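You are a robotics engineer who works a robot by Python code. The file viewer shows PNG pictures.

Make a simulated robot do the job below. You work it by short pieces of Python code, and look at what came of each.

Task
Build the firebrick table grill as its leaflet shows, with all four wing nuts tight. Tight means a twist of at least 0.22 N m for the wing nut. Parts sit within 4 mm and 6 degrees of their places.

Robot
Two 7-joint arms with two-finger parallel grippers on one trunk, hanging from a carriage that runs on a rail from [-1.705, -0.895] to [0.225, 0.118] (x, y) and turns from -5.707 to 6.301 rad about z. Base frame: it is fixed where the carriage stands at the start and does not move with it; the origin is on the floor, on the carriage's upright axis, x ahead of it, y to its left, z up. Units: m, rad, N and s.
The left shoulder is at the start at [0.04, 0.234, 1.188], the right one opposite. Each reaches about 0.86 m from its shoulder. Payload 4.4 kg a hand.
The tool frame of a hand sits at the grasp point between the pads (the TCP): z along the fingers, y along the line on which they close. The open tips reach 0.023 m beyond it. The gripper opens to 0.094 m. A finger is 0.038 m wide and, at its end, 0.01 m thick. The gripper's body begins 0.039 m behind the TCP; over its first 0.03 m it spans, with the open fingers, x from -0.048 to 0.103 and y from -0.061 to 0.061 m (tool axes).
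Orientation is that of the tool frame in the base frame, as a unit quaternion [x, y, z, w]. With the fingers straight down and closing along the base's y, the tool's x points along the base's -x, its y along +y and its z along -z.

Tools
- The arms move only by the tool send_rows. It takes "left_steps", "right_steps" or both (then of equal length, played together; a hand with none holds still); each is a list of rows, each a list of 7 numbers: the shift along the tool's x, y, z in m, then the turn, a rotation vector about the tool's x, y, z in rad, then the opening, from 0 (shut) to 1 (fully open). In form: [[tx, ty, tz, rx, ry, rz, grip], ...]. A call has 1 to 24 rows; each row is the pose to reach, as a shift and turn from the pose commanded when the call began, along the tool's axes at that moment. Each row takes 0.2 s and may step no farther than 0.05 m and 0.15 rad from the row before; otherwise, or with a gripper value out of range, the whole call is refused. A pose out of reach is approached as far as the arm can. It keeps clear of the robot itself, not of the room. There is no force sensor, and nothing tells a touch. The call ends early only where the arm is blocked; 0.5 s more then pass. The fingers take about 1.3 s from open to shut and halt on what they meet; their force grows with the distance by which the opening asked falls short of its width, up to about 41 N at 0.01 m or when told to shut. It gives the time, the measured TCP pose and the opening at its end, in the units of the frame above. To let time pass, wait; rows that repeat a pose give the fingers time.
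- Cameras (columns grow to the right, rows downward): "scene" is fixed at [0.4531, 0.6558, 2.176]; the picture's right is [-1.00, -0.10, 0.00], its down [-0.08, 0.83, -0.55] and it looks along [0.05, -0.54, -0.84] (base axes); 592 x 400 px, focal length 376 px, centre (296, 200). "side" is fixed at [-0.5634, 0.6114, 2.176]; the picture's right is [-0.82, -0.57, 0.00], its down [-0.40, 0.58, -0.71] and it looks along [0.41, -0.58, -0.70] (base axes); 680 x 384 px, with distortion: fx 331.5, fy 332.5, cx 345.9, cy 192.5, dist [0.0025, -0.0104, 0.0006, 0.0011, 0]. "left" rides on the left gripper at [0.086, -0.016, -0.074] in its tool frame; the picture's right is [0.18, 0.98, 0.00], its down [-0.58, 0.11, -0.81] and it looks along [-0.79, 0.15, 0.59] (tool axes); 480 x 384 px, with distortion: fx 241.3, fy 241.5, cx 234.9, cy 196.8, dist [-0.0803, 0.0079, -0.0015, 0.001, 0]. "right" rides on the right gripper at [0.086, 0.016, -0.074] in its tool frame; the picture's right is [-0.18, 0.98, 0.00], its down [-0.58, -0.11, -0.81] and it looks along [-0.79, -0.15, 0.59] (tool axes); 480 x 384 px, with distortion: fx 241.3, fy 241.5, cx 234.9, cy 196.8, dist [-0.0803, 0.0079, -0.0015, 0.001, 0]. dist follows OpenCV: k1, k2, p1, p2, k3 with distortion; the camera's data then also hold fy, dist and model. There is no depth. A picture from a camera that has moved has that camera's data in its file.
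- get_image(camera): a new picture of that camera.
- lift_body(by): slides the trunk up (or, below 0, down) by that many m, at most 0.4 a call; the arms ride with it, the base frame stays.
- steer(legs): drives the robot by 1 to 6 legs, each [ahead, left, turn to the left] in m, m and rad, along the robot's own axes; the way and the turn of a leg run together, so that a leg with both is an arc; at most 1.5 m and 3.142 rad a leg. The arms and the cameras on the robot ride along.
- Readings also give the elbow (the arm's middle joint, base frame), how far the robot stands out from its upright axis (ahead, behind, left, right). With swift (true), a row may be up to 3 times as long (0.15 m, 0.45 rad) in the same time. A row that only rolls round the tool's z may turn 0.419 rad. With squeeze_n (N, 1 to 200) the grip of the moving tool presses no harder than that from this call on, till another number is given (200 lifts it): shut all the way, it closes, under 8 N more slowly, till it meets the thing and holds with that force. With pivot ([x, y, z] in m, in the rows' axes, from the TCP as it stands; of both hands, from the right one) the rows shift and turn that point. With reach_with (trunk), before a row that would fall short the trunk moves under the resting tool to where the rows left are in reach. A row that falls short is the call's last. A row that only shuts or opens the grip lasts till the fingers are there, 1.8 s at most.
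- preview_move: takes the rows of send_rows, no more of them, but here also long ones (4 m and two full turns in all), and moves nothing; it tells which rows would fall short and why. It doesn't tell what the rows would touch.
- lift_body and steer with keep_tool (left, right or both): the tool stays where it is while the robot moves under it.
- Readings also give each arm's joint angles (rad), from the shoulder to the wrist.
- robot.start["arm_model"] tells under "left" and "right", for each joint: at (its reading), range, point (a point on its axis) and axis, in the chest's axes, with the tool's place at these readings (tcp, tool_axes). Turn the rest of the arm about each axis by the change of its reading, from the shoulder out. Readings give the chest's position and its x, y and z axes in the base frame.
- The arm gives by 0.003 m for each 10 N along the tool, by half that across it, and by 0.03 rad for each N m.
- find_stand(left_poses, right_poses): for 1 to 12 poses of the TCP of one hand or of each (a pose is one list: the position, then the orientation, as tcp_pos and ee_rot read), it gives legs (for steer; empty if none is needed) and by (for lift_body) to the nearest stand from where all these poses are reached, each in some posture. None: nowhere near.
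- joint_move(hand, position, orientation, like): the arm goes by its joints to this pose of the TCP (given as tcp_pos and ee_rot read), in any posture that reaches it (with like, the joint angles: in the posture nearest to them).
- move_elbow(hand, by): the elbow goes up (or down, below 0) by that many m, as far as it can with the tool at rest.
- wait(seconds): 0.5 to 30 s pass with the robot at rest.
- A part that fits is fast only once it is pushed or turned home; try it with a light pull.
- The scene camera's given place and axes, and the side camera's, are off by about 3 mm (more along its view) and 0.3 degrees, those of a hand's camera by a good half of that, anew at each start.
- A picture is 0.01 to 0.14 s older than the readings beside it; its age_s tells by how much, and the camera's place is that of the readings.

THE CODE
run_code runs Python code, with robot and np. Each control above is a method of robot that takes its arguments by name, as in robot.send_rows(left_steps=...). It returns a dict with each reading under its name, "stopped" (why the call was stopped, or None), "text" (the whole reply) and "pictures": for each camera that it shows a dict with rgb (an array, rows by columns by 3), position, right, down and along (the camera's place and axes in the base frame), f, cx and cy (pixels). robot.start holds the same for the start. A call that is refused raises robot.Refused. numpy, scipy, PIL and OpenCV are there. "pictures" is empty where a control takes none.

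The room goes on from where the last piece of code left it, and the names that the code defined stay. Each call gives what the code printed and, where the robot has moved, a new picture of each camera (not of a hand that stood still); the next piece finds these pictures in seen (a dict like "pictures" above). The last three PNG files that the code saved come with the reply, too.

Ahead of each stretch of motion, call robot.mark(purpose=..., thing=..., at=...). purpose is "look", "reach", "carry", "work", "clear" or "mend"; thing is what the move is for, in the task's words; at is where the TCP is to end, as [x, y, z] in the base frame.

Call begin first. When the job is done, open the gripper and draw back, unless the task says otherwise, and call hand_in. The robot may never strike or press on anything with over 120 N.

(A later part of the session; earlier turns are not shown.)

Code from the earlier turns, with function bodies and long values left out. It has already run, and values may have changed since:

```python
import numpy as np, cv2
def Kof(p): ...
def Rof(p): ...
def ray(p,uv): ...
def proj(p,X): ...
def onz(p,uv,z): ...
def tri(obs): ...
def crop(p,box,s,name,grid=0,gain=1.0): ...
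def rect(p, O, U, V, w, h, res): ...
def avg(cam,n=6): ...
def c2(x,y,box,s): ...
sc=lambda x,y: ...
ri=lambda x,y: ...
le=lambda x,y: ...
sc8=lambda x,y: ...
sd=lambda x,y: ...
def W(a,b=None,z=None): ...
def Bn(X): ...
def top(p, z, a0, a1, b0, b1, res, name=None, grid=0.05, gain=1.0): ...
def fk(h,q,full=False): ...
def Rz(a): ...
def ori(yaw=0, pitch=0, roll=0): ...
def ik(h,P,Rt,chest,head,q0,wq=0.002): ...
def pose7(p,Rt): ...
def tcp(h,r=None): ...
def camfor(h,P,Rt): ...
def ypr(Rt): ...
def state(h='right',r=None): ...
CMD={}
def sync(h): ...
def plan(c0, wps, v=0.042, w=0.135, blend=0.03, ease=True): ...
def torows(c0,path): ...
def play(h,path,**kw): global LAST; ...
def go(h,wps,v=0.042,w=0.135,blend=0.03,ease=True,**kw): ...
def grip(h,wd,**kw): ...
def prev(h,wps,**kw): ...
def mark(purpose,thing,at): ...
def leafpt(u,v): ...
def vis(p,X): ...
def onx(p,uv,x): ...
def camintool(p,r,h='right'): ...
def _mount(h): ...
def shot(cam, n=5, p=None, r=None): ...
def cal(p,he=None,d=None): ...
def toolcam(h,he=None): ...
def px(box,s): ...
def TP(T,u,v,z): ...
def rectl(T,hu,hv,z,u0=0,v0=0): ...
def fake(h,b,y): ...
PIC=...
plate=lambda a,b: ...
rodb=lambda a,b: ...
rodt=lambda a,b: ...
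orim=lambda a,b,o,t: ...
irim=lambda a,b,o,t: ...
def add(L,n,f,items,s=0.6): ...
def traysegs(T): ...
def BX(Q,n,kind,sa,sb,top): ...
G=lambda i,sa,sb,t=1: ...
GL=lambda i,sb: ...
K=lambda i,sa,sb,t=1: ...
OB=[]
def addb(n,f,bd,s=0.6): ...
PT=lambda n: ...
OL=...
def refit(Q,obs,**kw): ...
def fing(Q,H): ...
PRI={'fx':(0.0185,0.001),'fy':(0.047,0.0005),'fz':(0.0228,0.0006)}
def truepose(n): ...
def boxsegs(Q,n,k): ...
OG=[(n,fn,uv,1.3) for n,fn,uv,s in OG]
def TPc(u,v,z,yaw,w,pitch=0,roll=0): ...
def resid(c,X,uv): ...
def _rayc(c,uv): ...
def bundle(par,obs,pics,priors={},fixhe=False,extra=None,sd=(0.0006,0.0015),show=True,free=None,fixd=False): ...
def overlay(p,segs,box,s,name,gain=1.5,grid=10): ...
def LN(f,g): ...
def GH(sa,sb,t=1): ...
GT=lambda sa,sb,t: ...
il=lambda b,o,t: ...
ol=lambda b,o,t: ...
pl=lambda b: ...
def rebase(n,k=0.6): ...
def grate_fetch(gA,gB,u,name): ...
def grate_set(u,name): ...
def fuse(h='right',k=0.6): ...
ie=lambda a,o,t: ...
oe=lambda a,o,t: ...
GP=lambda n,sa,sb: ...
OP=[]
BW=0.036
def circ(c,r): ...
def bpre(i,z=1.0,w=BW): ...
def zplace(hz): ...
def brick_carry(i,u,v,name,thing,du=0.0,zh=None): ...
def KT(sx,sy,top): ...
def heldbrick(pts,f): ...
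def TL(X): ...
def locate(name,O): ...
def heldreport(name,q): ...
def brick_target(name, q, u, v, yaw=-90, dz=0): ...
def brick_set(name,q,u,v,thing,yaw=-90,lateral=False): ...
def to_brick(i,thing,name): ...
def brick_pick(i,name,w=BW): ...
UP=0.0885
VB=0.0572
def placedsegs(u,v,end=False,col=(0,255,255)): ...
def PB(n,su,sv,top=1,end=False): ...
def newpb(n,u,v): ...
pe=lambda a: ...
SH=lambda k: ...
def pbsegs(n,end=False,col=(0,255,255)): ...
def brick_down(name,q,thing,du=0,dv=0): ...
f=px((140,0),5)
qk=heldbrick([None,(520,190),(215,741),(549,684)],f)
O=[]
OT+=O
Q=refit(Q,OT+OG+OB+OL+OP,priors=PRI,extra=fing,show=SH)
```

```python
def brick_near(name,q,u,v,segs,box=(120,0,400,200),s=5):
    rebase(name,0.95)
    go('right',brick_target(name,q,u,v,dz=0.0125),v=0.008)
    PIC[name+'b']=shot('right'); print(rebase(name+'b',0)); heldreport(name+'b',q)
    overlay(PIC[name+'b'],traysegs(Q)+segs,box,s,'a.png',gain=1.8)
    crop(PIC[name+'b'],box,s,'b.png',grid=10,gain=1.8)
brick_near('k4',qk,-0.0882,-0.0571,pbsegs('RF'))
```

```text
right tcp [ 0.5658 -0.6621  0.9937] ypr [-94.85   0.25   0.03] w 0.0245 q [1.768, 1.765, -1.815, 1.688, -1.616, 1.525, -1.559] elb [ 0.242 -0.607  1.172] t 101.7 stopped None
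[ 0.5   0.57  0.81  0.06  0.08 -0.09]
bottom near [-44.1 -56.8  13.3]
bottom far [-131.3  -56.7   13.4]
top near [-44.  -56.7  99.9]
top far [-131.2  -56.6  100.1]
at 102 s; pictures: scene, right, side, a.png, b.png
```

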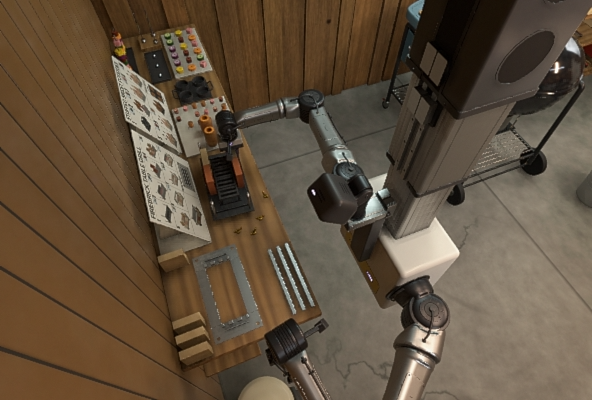

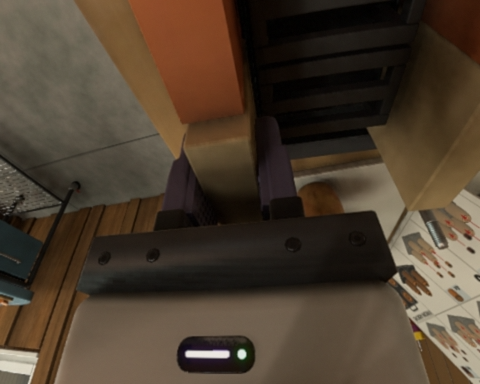

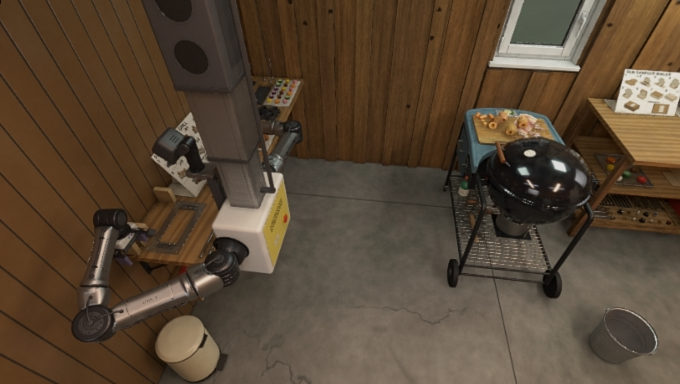

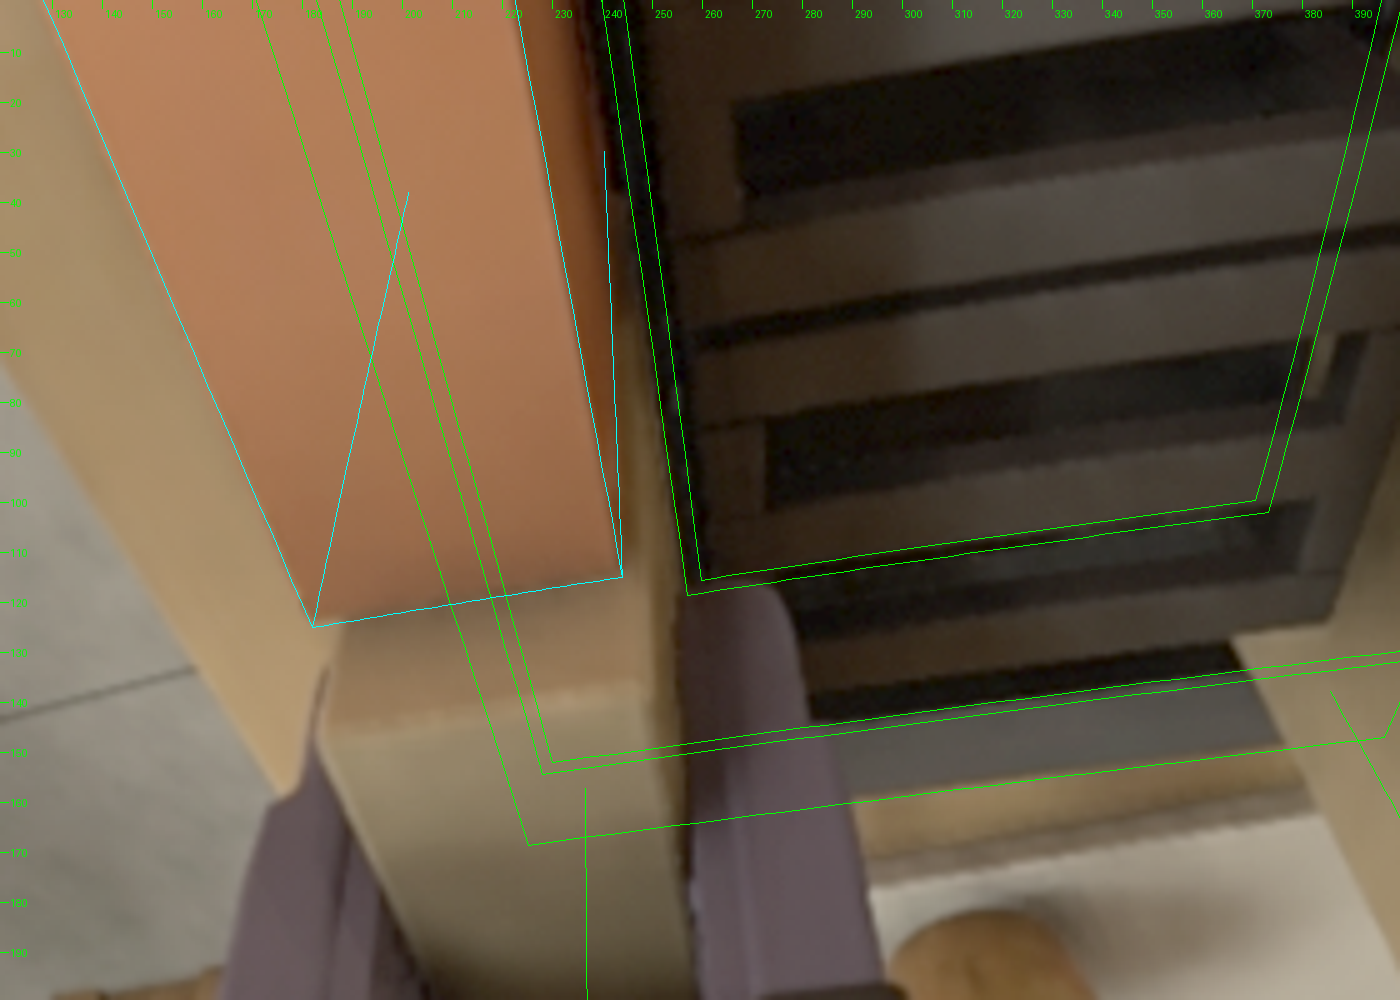

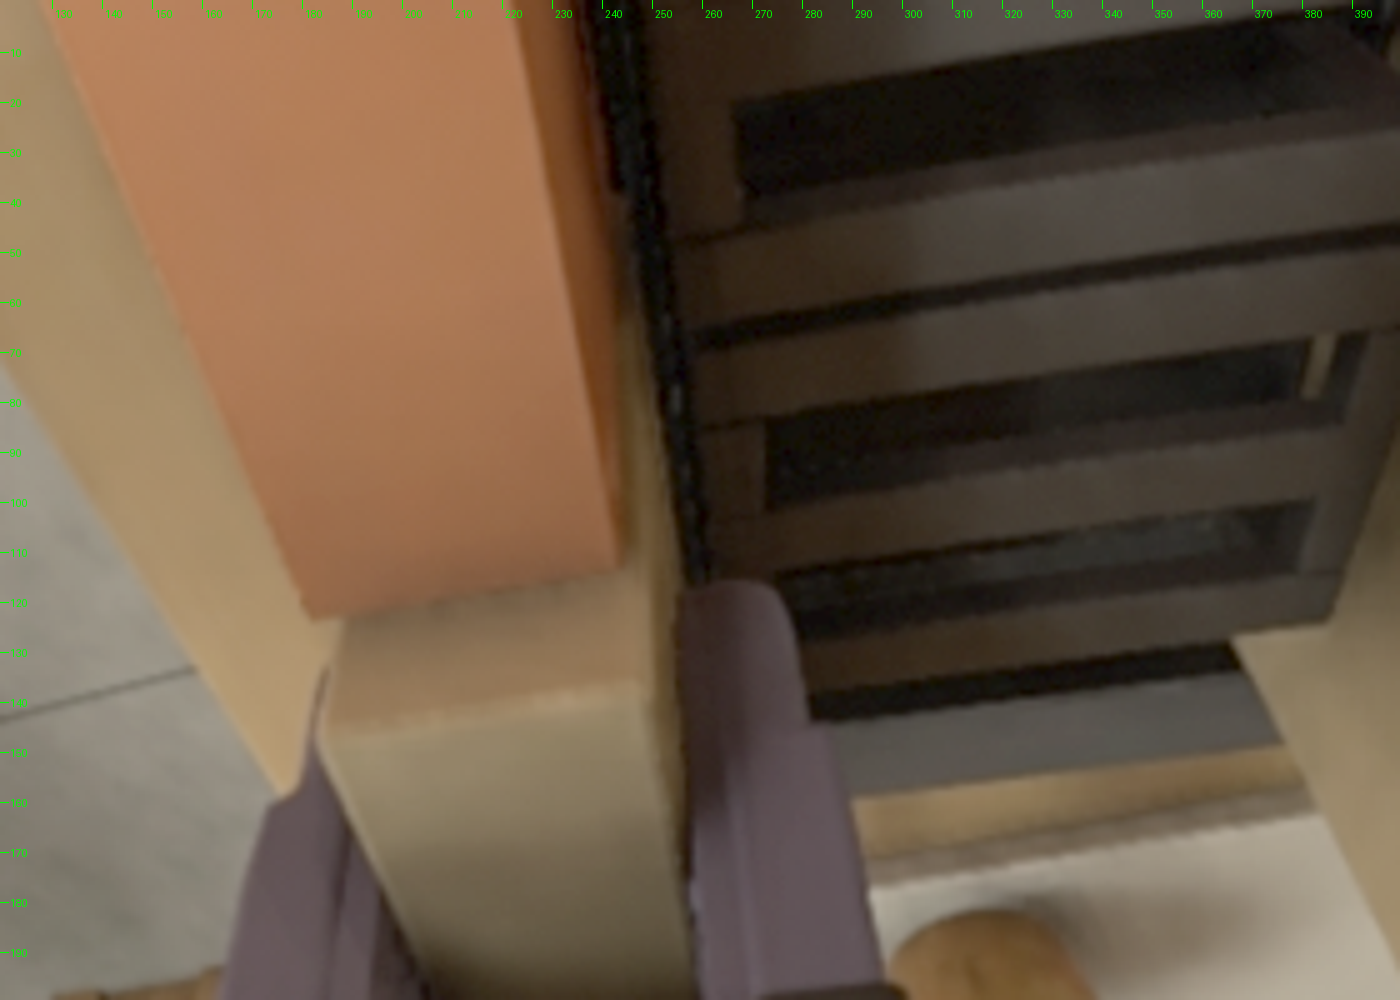

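```python
brick_down('k4b',qk,'yellow firebrick',dv=-0.0004)
to_brick(3,'yellow firebrick','b3')
```

```text
bottom near [-44.1 -56.8  13.3]
bottom far [-131.3  -56.7   13.4]
top near [-44.  -56.7  99.9]
top far [-131.2  -56.6  100.1]
right tcp [ 0.565  -0.6622  0.9798] ypr [-94.85   0.06  -0.1 ] w 0.0245 q [1.747, 1.763, -1.838, 1.684, -1.614, 1.482, -1.559] elb [ 0.245 -0.609  1.171] t 102.6 stopped None
bottom near [-44.8 -58.   -0.1]
bottom far [-132.   -58.    -0.1]
top near [-44.9 -57.7  86.6]
top far [-132.1  -57.7   86.5]
right tcp [ 0.5654 -0.6619  0.9783] ypr [-94.85   0.06  -0.1 ] w 0.0359 q [1.745, 1.763, -1.84, 1.684, -1.614, 1.478, -1.559] elb [ 0.245 -0.609  1.171] t 103.4 stopped None
open [ 0.32  0.19 -0.79  0.01 -0.08 -0.14]
right tcp [ 0.8936 -0.0692  1.0019] ypr [-0.26 -0.03 -0.11] w 0.0359 q [1.59, 0.234, -1.681, 1.093, -1.508, 1.487, -2.285] elb [ 0.657 -0.294  1.188] t 107.8 stopped None
[-1.   -0.23  0.16  0.13  0.   -0.09]
at 108 s; pictures: scene, right, side, c.png, a.png
```

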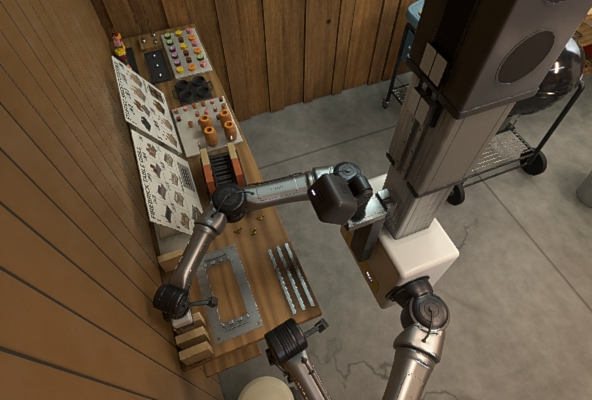

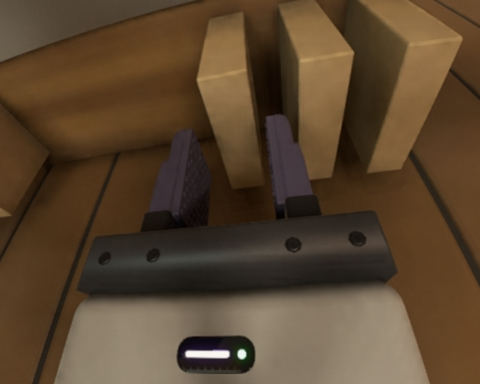

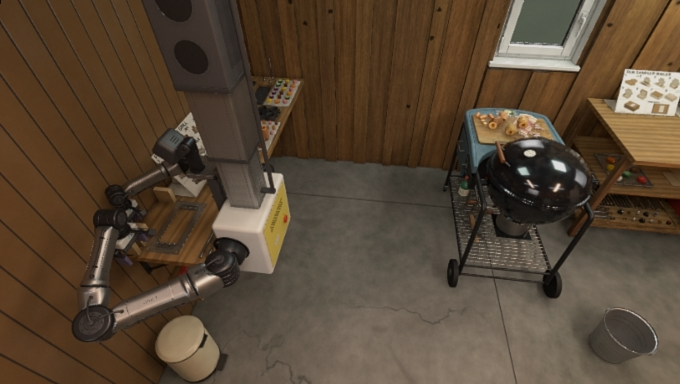

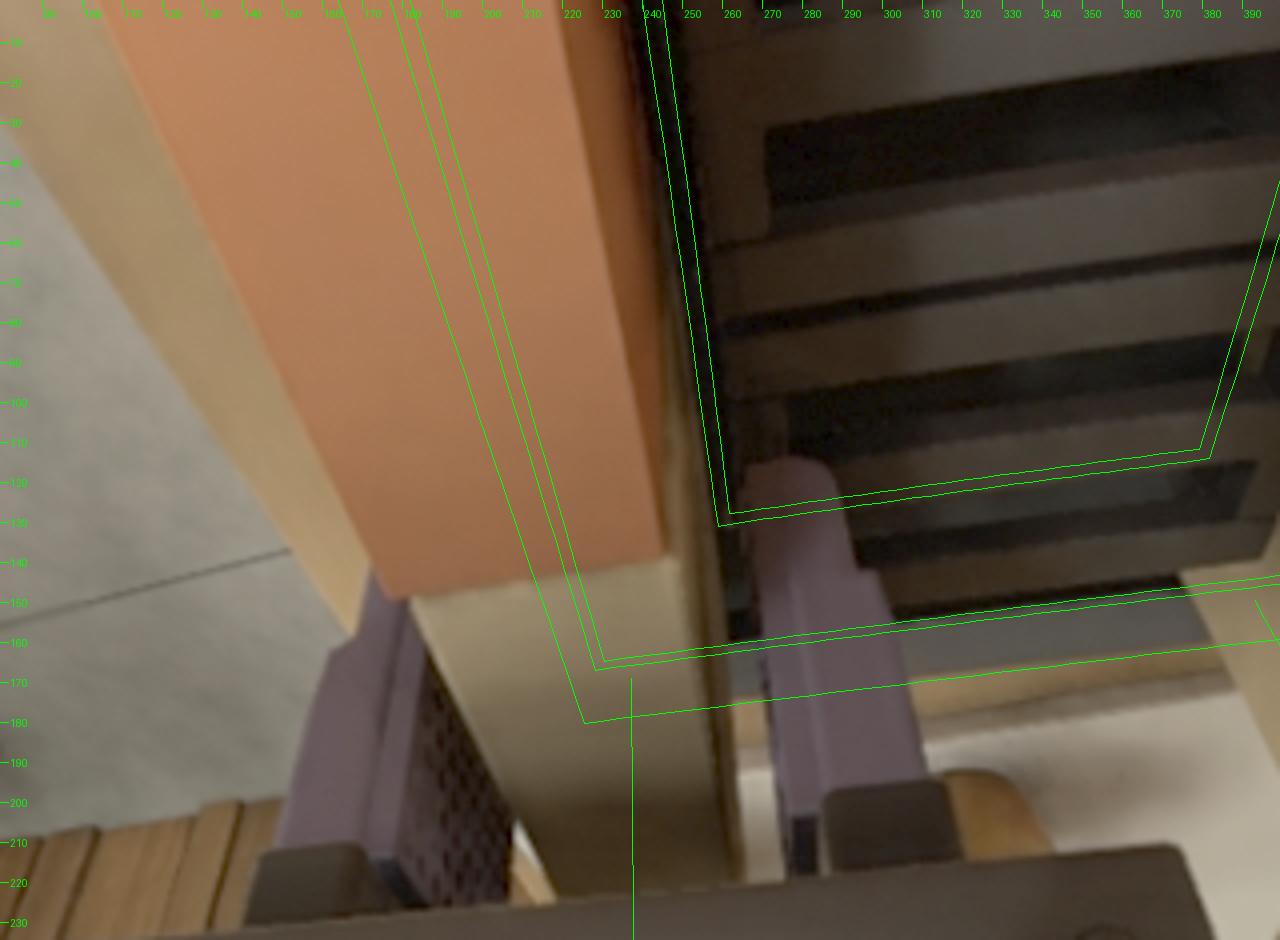

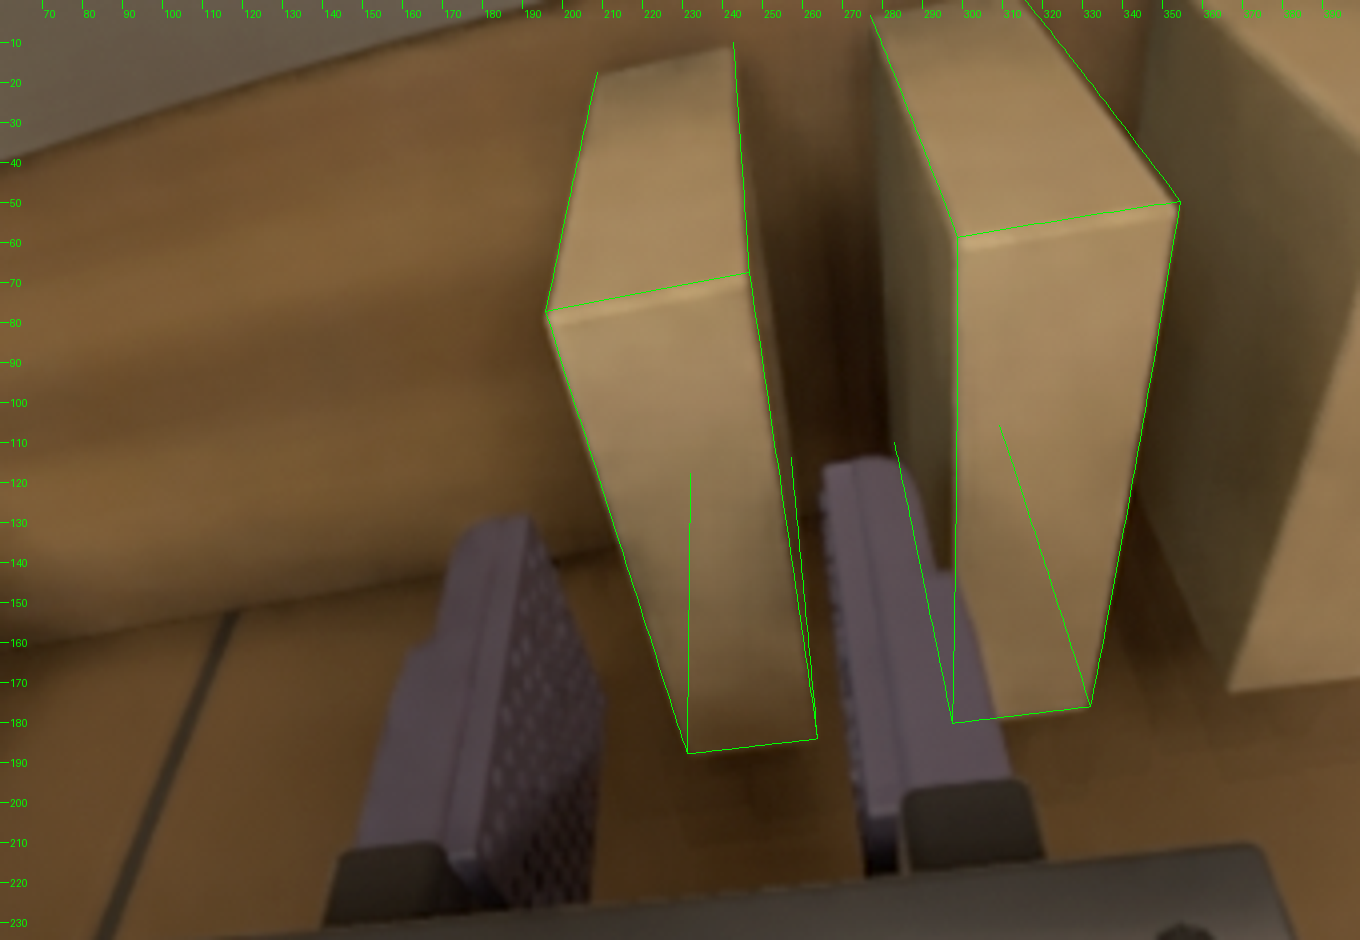

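```python
rebase('b3',0.9)
brick_pick(3,'k3')
brick_carry(3,UP,VB,'k3','yellow firebrick',du=0.005)
```

```text
right tcp [ 0.8945 -0.0686  0.9556] ypr [-0.29  0.25  0.06] w 0.0359 q [1.524, 0.223, -1.703, 1.066, -1.545, 1.422, -2.292] elb [ 0.656 -0.283  1.163] t 108.8 stopped None
right tcp [ 0.8945 -0.0687  0.9554] ypr [-0.29  0.25  0.06] w 0.025 q [1.522, 0.225, -1.702, 1.068, -1.545, 1.421, -2.292] elb [ 0.656 -0.283  1.163] t 109.8 stopped None
[-0.48  0.49  2.23 -0.    0.25  0.09]
right tcp [ 0.6948 -0.4942  0.9974] ypr [-95.11  -0.35  -0.1 ] w 0.025 q [1.649, 1.377, -1.744, 1.794, -1.573, 1.471, -1.07] elb [ 0.384 -0.597  1.189] t 114.4 stopped None
[ 0.95 -0.71 -1.05 -0.24 -0.35 -0.06]
at 114 s; pictures: scene, right, side, a.png, b.png
```

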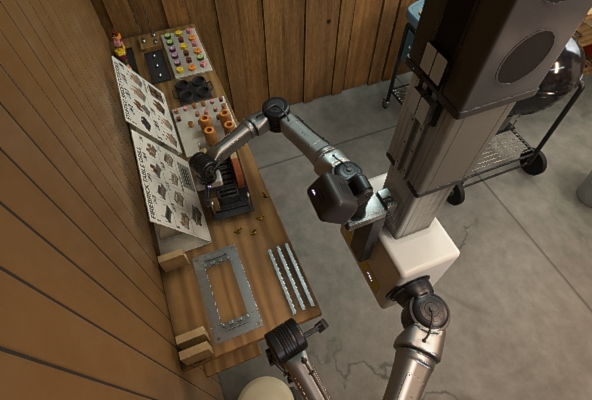

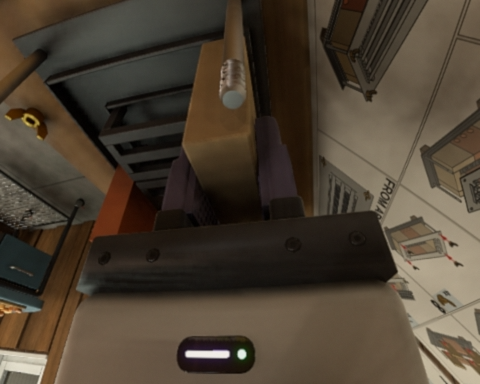

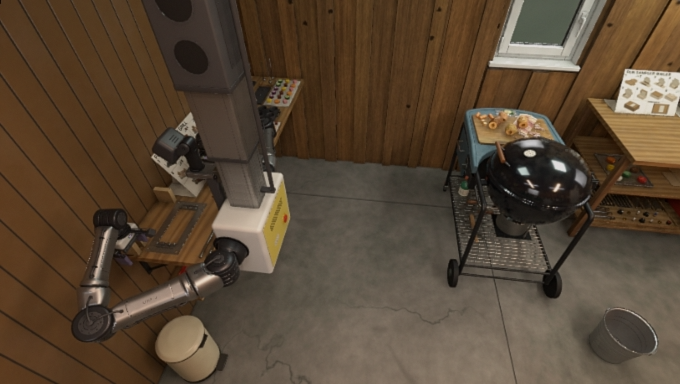

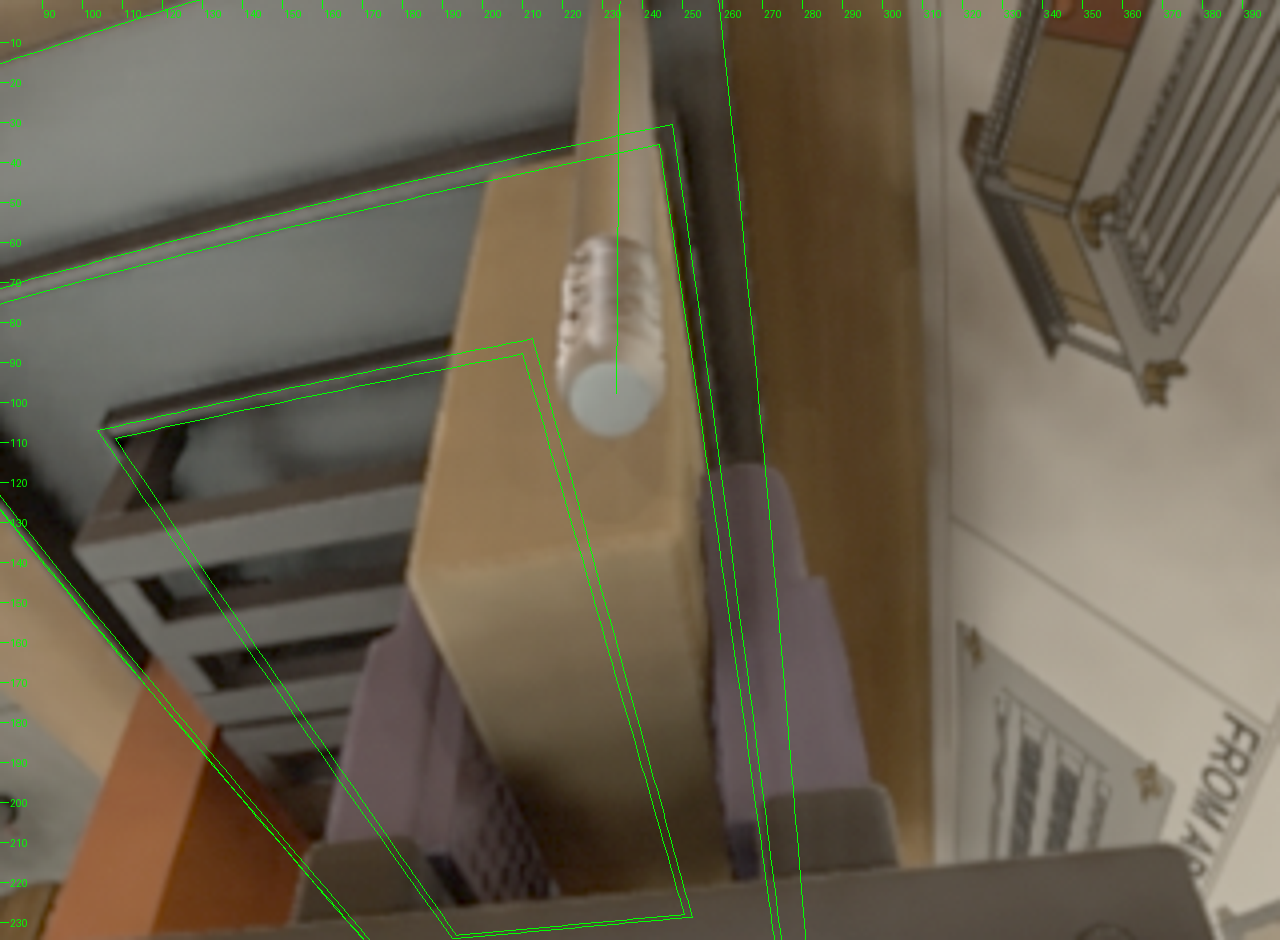

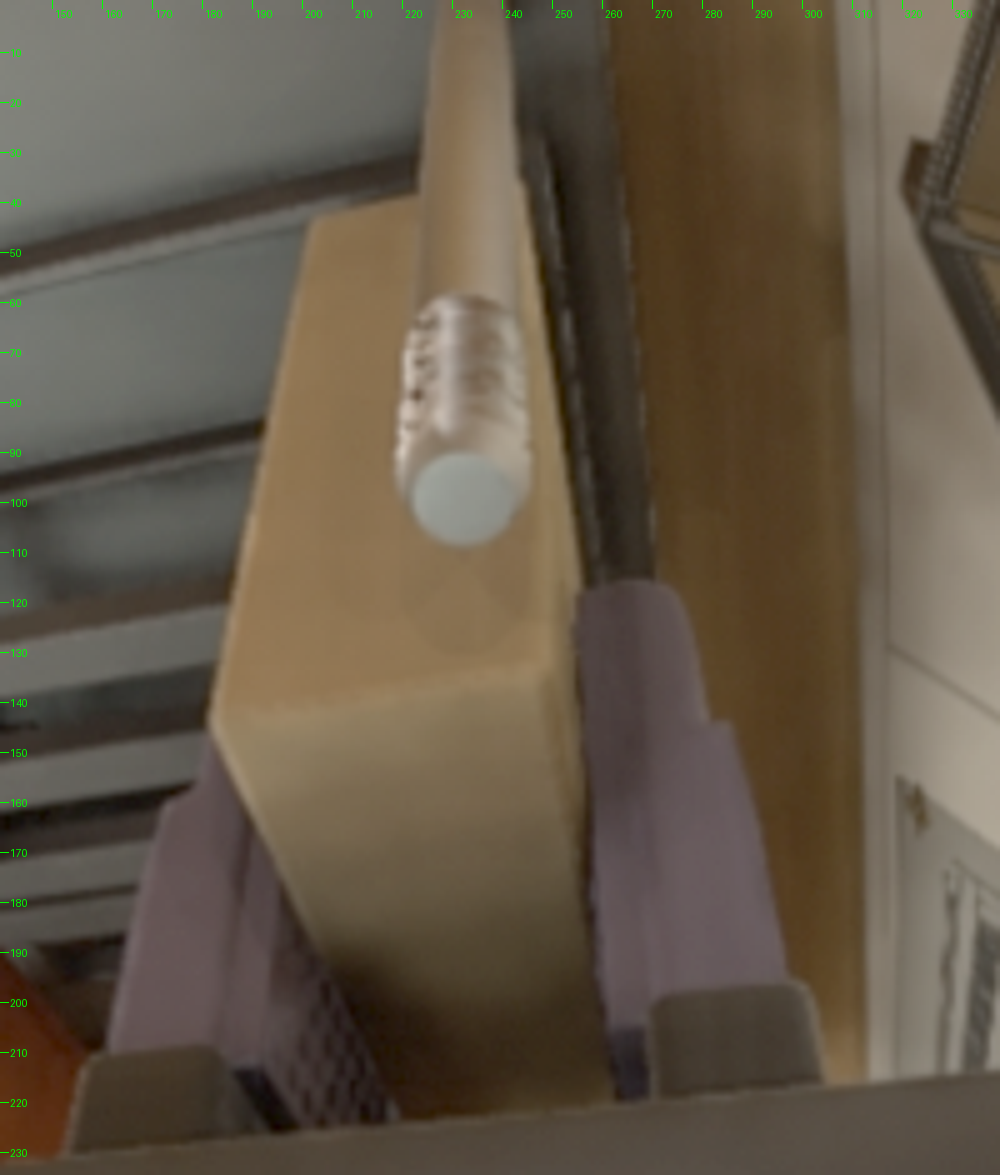

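```python
f=px((140,0),5)
qk=heldbrick([(312,218),(521,172),(208,720),(549,665)],f)
O=[]; add(O,'k3',f,[(rodt(1,1),(462,500)),(LN(rodb(1,1),rodt(1,1)),(475,20)),(oe(1,1,1),(20,270)),(oe(1,0,1),(20,290)),(oe(1,1,1),(380,178)),(ol(1,1,1),(565,330)),(ol(1,1,1),(600,560)),(pl(1),(625,200)),(pl(1),(655,540)),(ie(1,1,1),(240,443))],0.7)
add(O,'k3',px((80,0),4),[(pe(1),(100,30)),(pl(-1),(130,655))],0.8)
OT+=O
Q=refit(Q,OT+OG+OB+OL+OP,priors=PRI,extra=fing,show=SH)
heldreport('k3',qk)
brick_near('k3',qk,0.0878,0.0572,pbsegs('RF'),box=(80,0,360,200))
```

```text
kx -0.0062(0.5), ky -0.0000(0.2), kz -0.0109(0.7), kr -0.0006(2.6), kp 0.0018(4.2), kw -0.0003(2.0)
rms px 0.30 worst [('toolright', 3, array([0.6, 0.2])), ('toolright', 2, array([-0.5, -0.2])), ('toolright', 1, array([-0. ,  0.3])), ('toolright', 0, array([-0.1, -0.1]))]
A 0.6289(0.3), B -0.5873(0.5), yaw -0.0841(1.5), z 0.9048(0.8), pu 0.1637(0.4), pv 0.0819(0.2), ru 0.1503(0.4), rv 0.0677(0.2), rh 0.1050(0.5), ou 0.1338(0.3), ov 0.0707(0.2), oh 0.0097(0.3), iu 0.1035(0.3), iv 0.0412(0.2), ih 0.0065(0.4), t 0.0024(0.1), zt 0.8784(0.9), ga 0.0390(0.2), gb 0.0243(0.2), gh 0.0380(0.3), ba 0.0436(0.1), bb 0.0123(0.1), bh 0.0869(0.3), RBu -0.0006(0.4), RBv 0.0571(0.2), RBr 0.0033(3.3), RFu -0.0004(0.4), RFv -0.0583(0.3), RFr -0.0036(4.4), YB2u -0.0881(0.8), YB2v 0.0578(0.5), YB2r -0.0048(6.9)
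rms px 0.49 worst [('l1', 279, array([0.6, 2.2])), ('k6', 104, array([1.9, 0. ])), ('l0', 167, array([-0.2,  1.9])), ('r0', 261, array([0.6, 1.7]))]
left [-0.8 -0.1  1.2 -1.   0.2 -1.1]
right [ 3.8  1.1 -1.5 -0.2 -4.4  1.5]
scene [-1.4  0.9  1.2 -0.9  2.3  3.3]
bottom near [136.6  58.2  16.7]
bottom far [49.3 57.8 16.1]
top near [136.   58.4 103.6]
top far [ 48.8  58.  103. ]
right tcp [ 0.6921 -0.4985  0.993 ] ypr [-94.53   0.19   0.13] w 0.025 q [1.642, 1.388, -1.747, 1.798, -1.588, 1.463, -1.082] elb [ 0.383 -0.597  1.193] t 114.9 stopped None
[-0.89  0.56 -0.41  0.33  0.2   0.15]
bottom near [131.7  56.2  12. ]
bottom far [44.4 56.8 12.3]
top near [132.   56.   98.9]
top far [44.7 56.5 99.2]
at 115 s; pictures: scene, right, side, a.png, b.png
```

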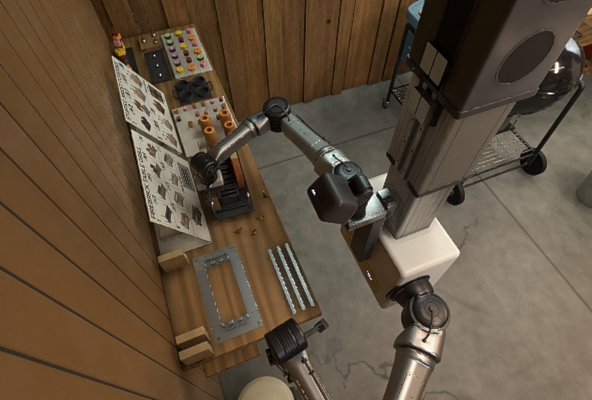

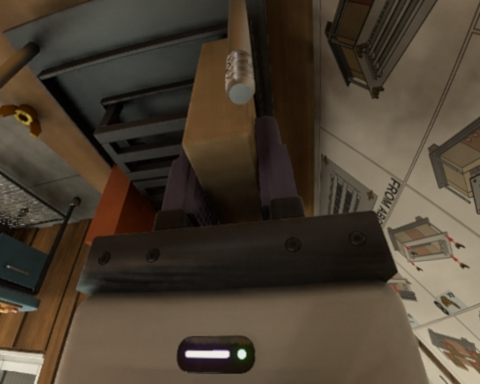

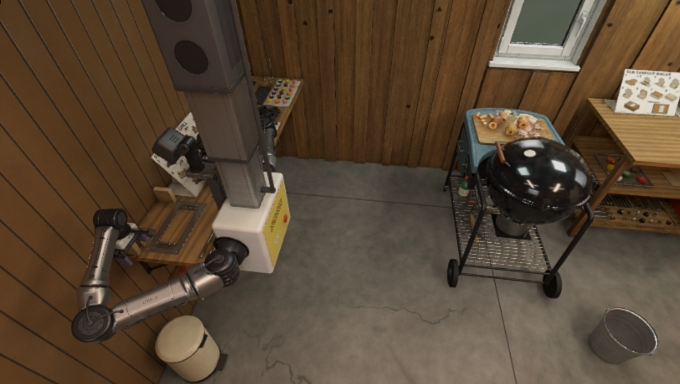

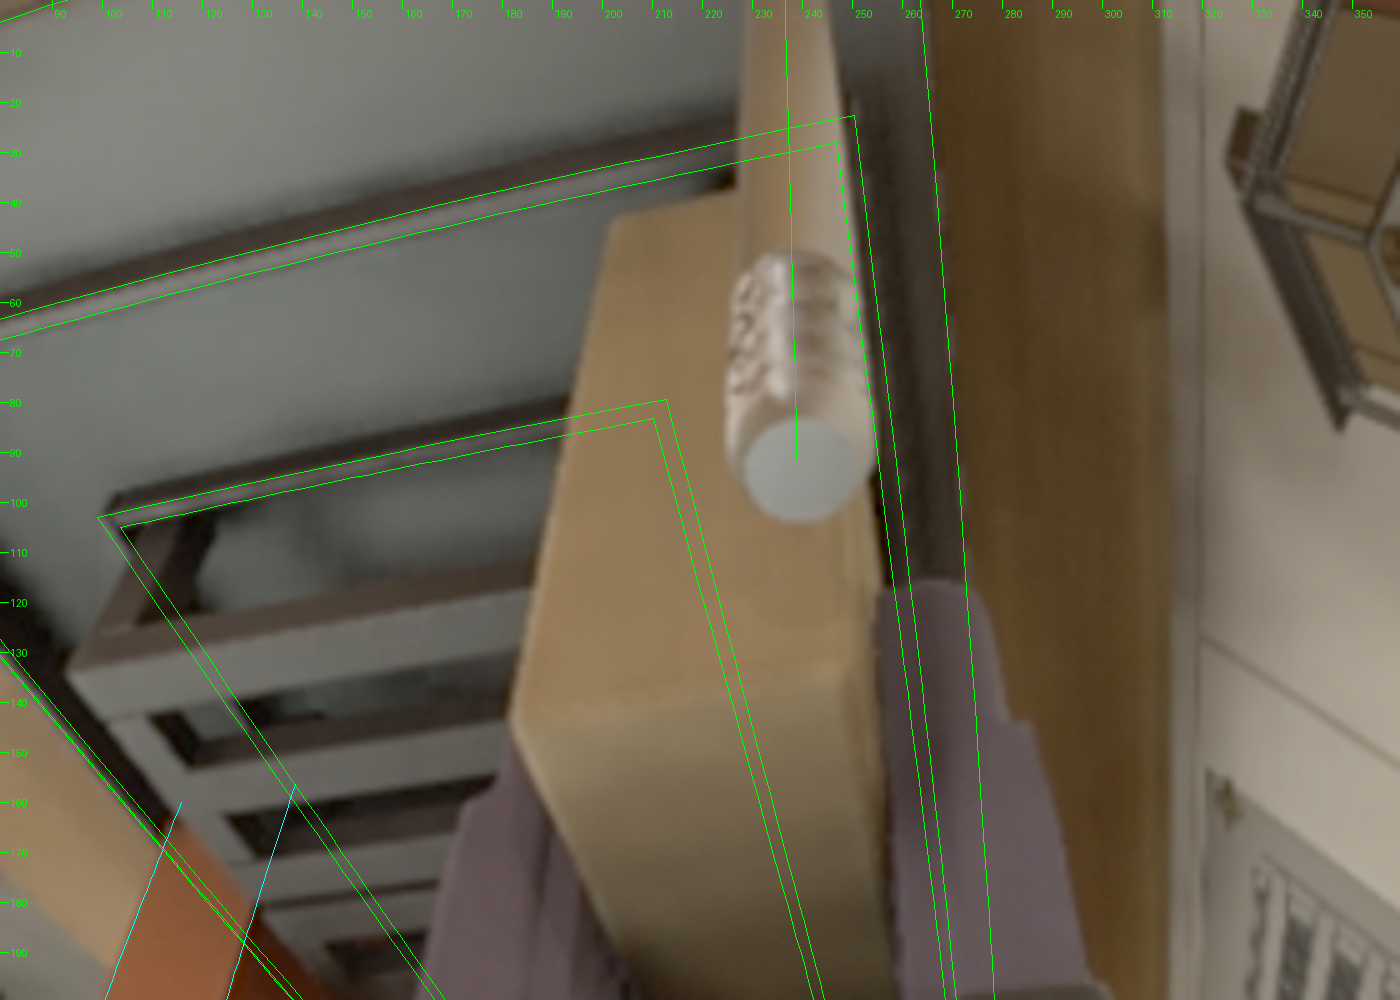

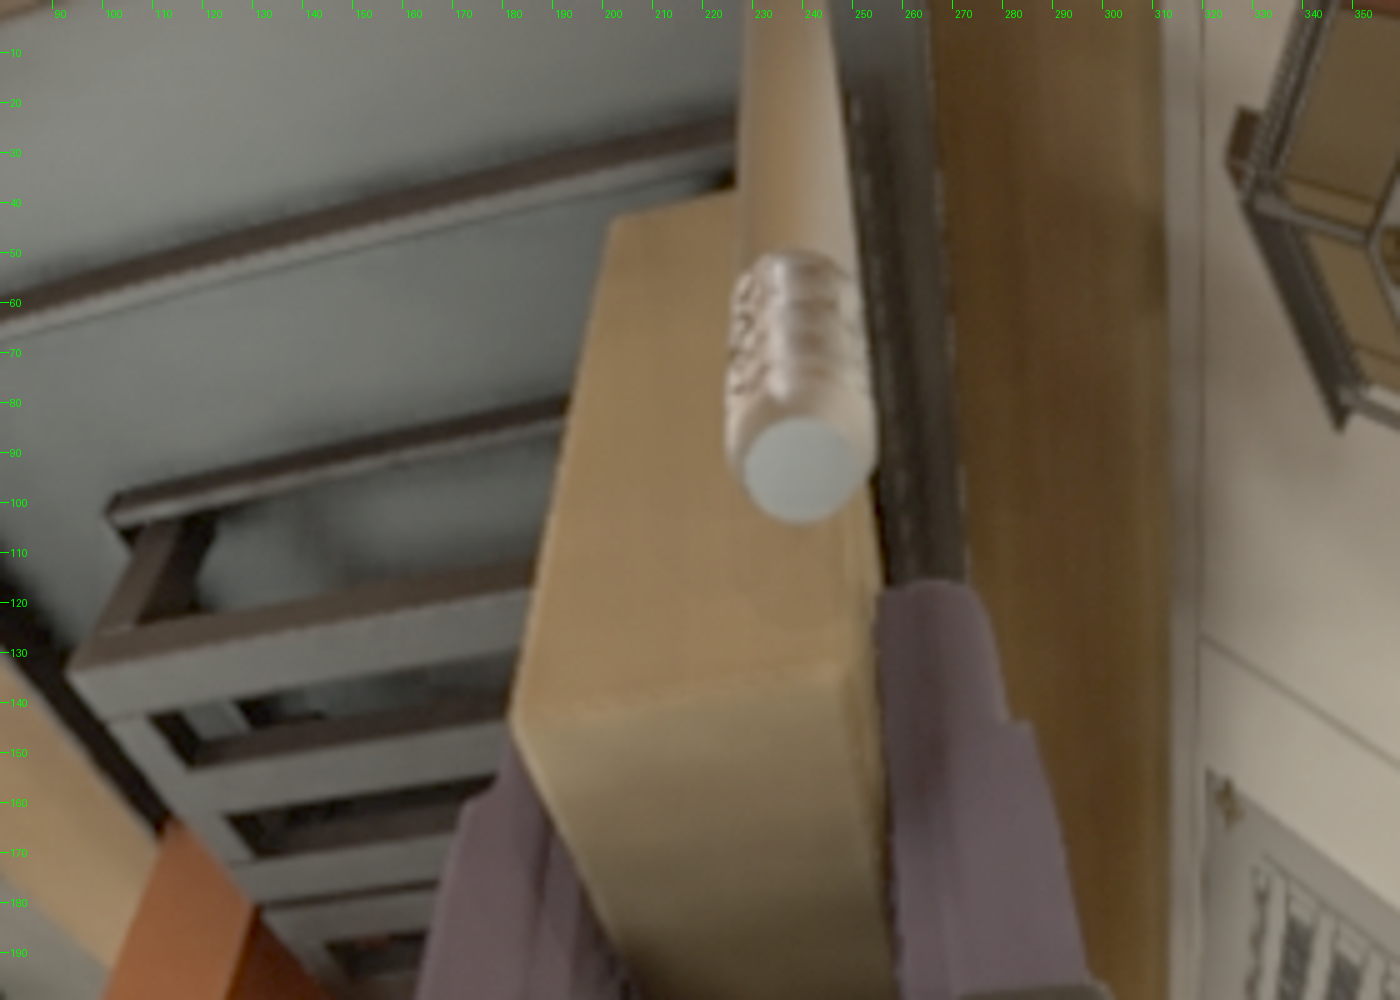

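```python
def brick_down(name,q,thing,du=0,dv=0,dyaw=0):
    z=heldreport(name,q)[2]
    t=CMD['right'].copy(); t[:3]+=TP(Q,du,dv,0)-TP(Q,0,0,0); t[3]+=dyaw; a=t.copy(); a[2]-=0.002; t[2]-=z+0.0005
    play('right',np.vstack([[a],plan(a,[t],v=0.008)])); state()
    PIC[name+'d']=shot('right'); zz=heldreport(name+'d',q)[2]
    if zz>0.003:
        crop(PIC[name+'d'],(140,0,340,235),5,'c.png',grid=10,gain=1.8); raise RuntimeError('held up')
    c=CMD['right'].copy(); c[2]+=0.06
    mark('clear',thing,c)
    grip('right',BW)
    PIC[name+'o']=shot('right'); print('open',rebase(name+'o',0.8))
    overlay(PIC[name+'o'],traysegs(Q),(80,0,400,235),4,'c.png',gain=1.8)
brick_down('k3b',qk,'yellow firebrick',dv=0.0012)
to_brick(2,'yellow firebrick','b2')
```

```text
bottom near [131.7  56.2  12. ]
bottom far [44.4 56.8 12.3]
top near [132.   56.   98.9]
top far [44.7 56.5 99.2]
right tcp [ 0.6931 -0.4983  0.982 ] ypr [-94.53   0.29   0.19] w 0.025 q [1.618, 1.382, -1.754, 1.792, -1.599, 1.433, -1.08] elb [ 0.385 -0.598  1.187] t 116.0 stopped None
bottom near [132.   56.9   0.8]
bottom far [44.7 57.4  1.1]
top near [132.3  56.5  87.7]
top far [45. 57. 88.]
right tcp [ 0.6934 -0.4984  0.9823] ypr [-94.53   0.29   0.19] w 0.0358 q [1.618, 1.382, -1.754, 1.792, -1.599, 1.435, -1.08] elb [ 0.387 -0.596  1.188] t 117.2 stopped None
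open [-1.31  0.85  1.34  0.34  0.2   0.23]
right tcp [ 0.893  -0.0205  1.0007] ypr [ 0.21 -0.31  0.19] w 0.0358 q [1.59, 0.117, -1.689, 0.99, -1.489, 1.485, -2.279] elb [ 0.66  -0.247  1.188] t 121.1 stopped None
[-1.77 -0.42 -1.68  0.09 -0.22  0.14]
at 121 s; pictures: scene, right, side, c.png, a.png
```

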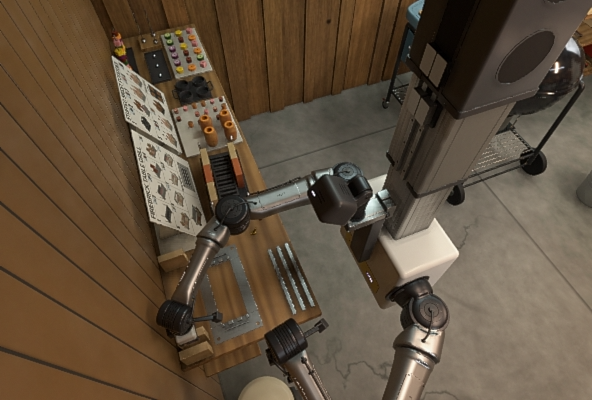

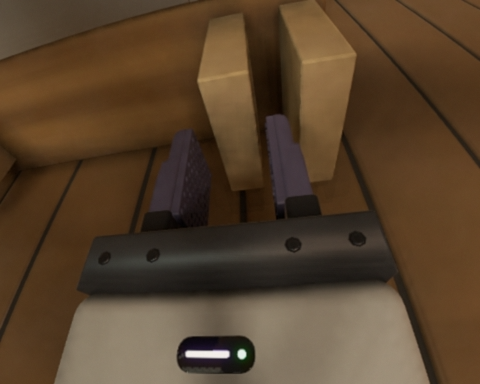

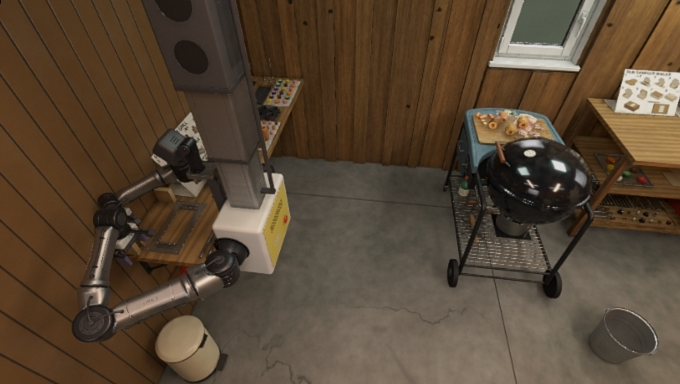

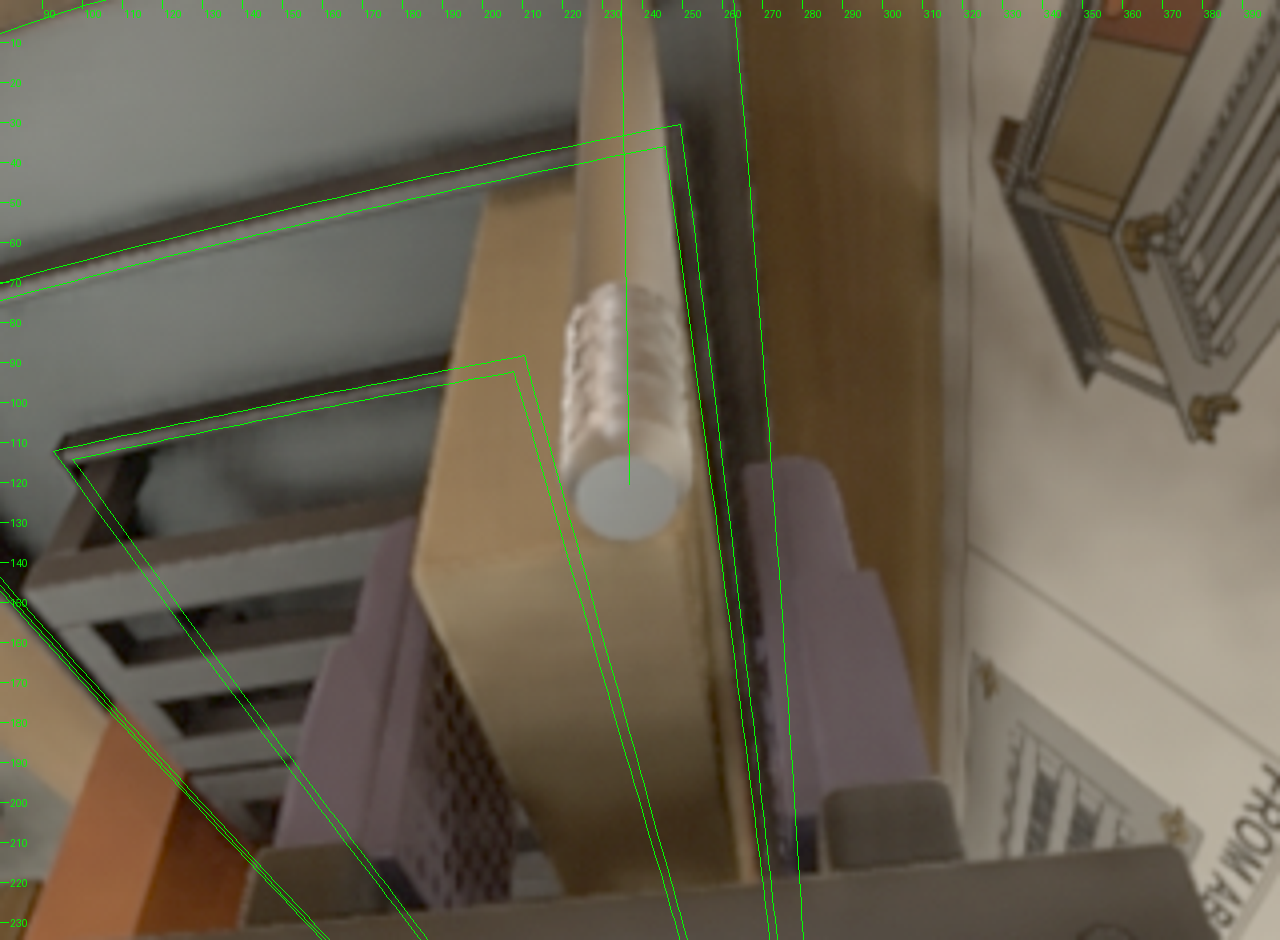

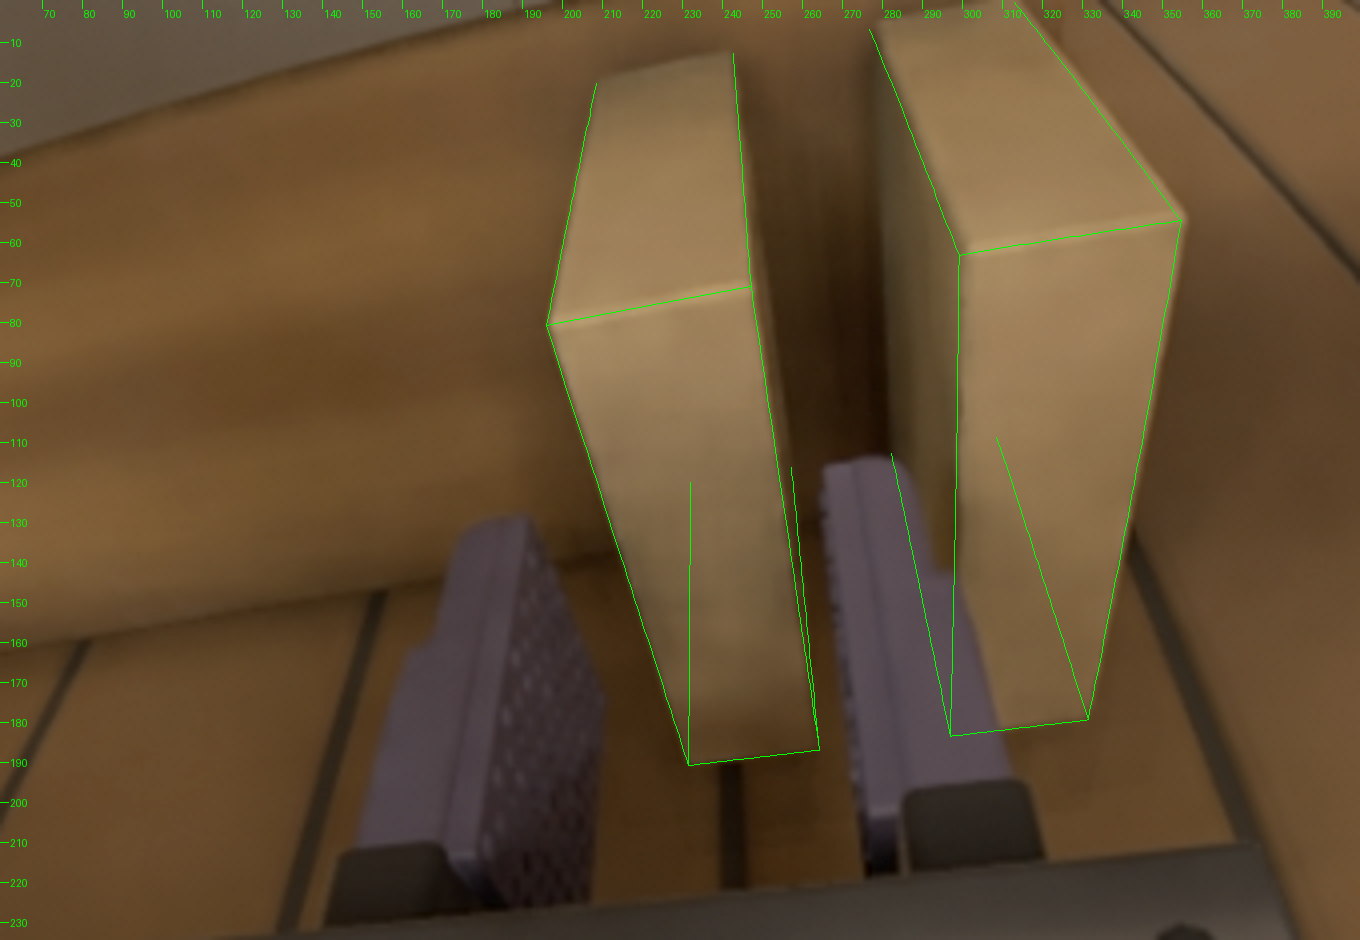

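```python
rebase('b2',0.9)
brick_pick(2,'k2')
brick_carry(2,UP,-VB,'k2','yellow firebrick',du=0.004)
crop(PIC['k2'],(300,0,480,235),5,'c.png',grid=10,gain=1.8)
```

```text
right tcp [ 0.8955 -0.0187  0.9533] ypr [ 0.18  0.31 -0.19] w 0.0358 q [1.524, 0.099, -1.716, 0.956, -1.527, 1.421, -2.29] elb [ 0.657 -0.241  1.164] t 122.0 stopped None
right tcp [ 0.8956 -0.019   0.9534] ypr [ 0.18  0.31 -0.19] w 0.0252 q [1.524, 0.099, -1.716, 0.956, -1.527, 1.421, -2.29] elb [ 0.657 -0.241  1.164] t 122.8 stopped None
[ 0.63  0.54  0.09  0.03  0.29 -0.11]
right tcp [ 0.5814 -0.4843  0.9977] ypr [-94.85   0.29   0.19] w 0.0251 q [1.696, 1.663, -1.765, 2.157, -1.625, 1.522, -0.993] elb [ 0.281 -0.613  1.179] t 127.2 stopped None
[ 1.42  0.26 -0.67  0.03  0.33  0.14]
at 127 s; pictures: scene, right, side, a.png, b.png, c.png
```

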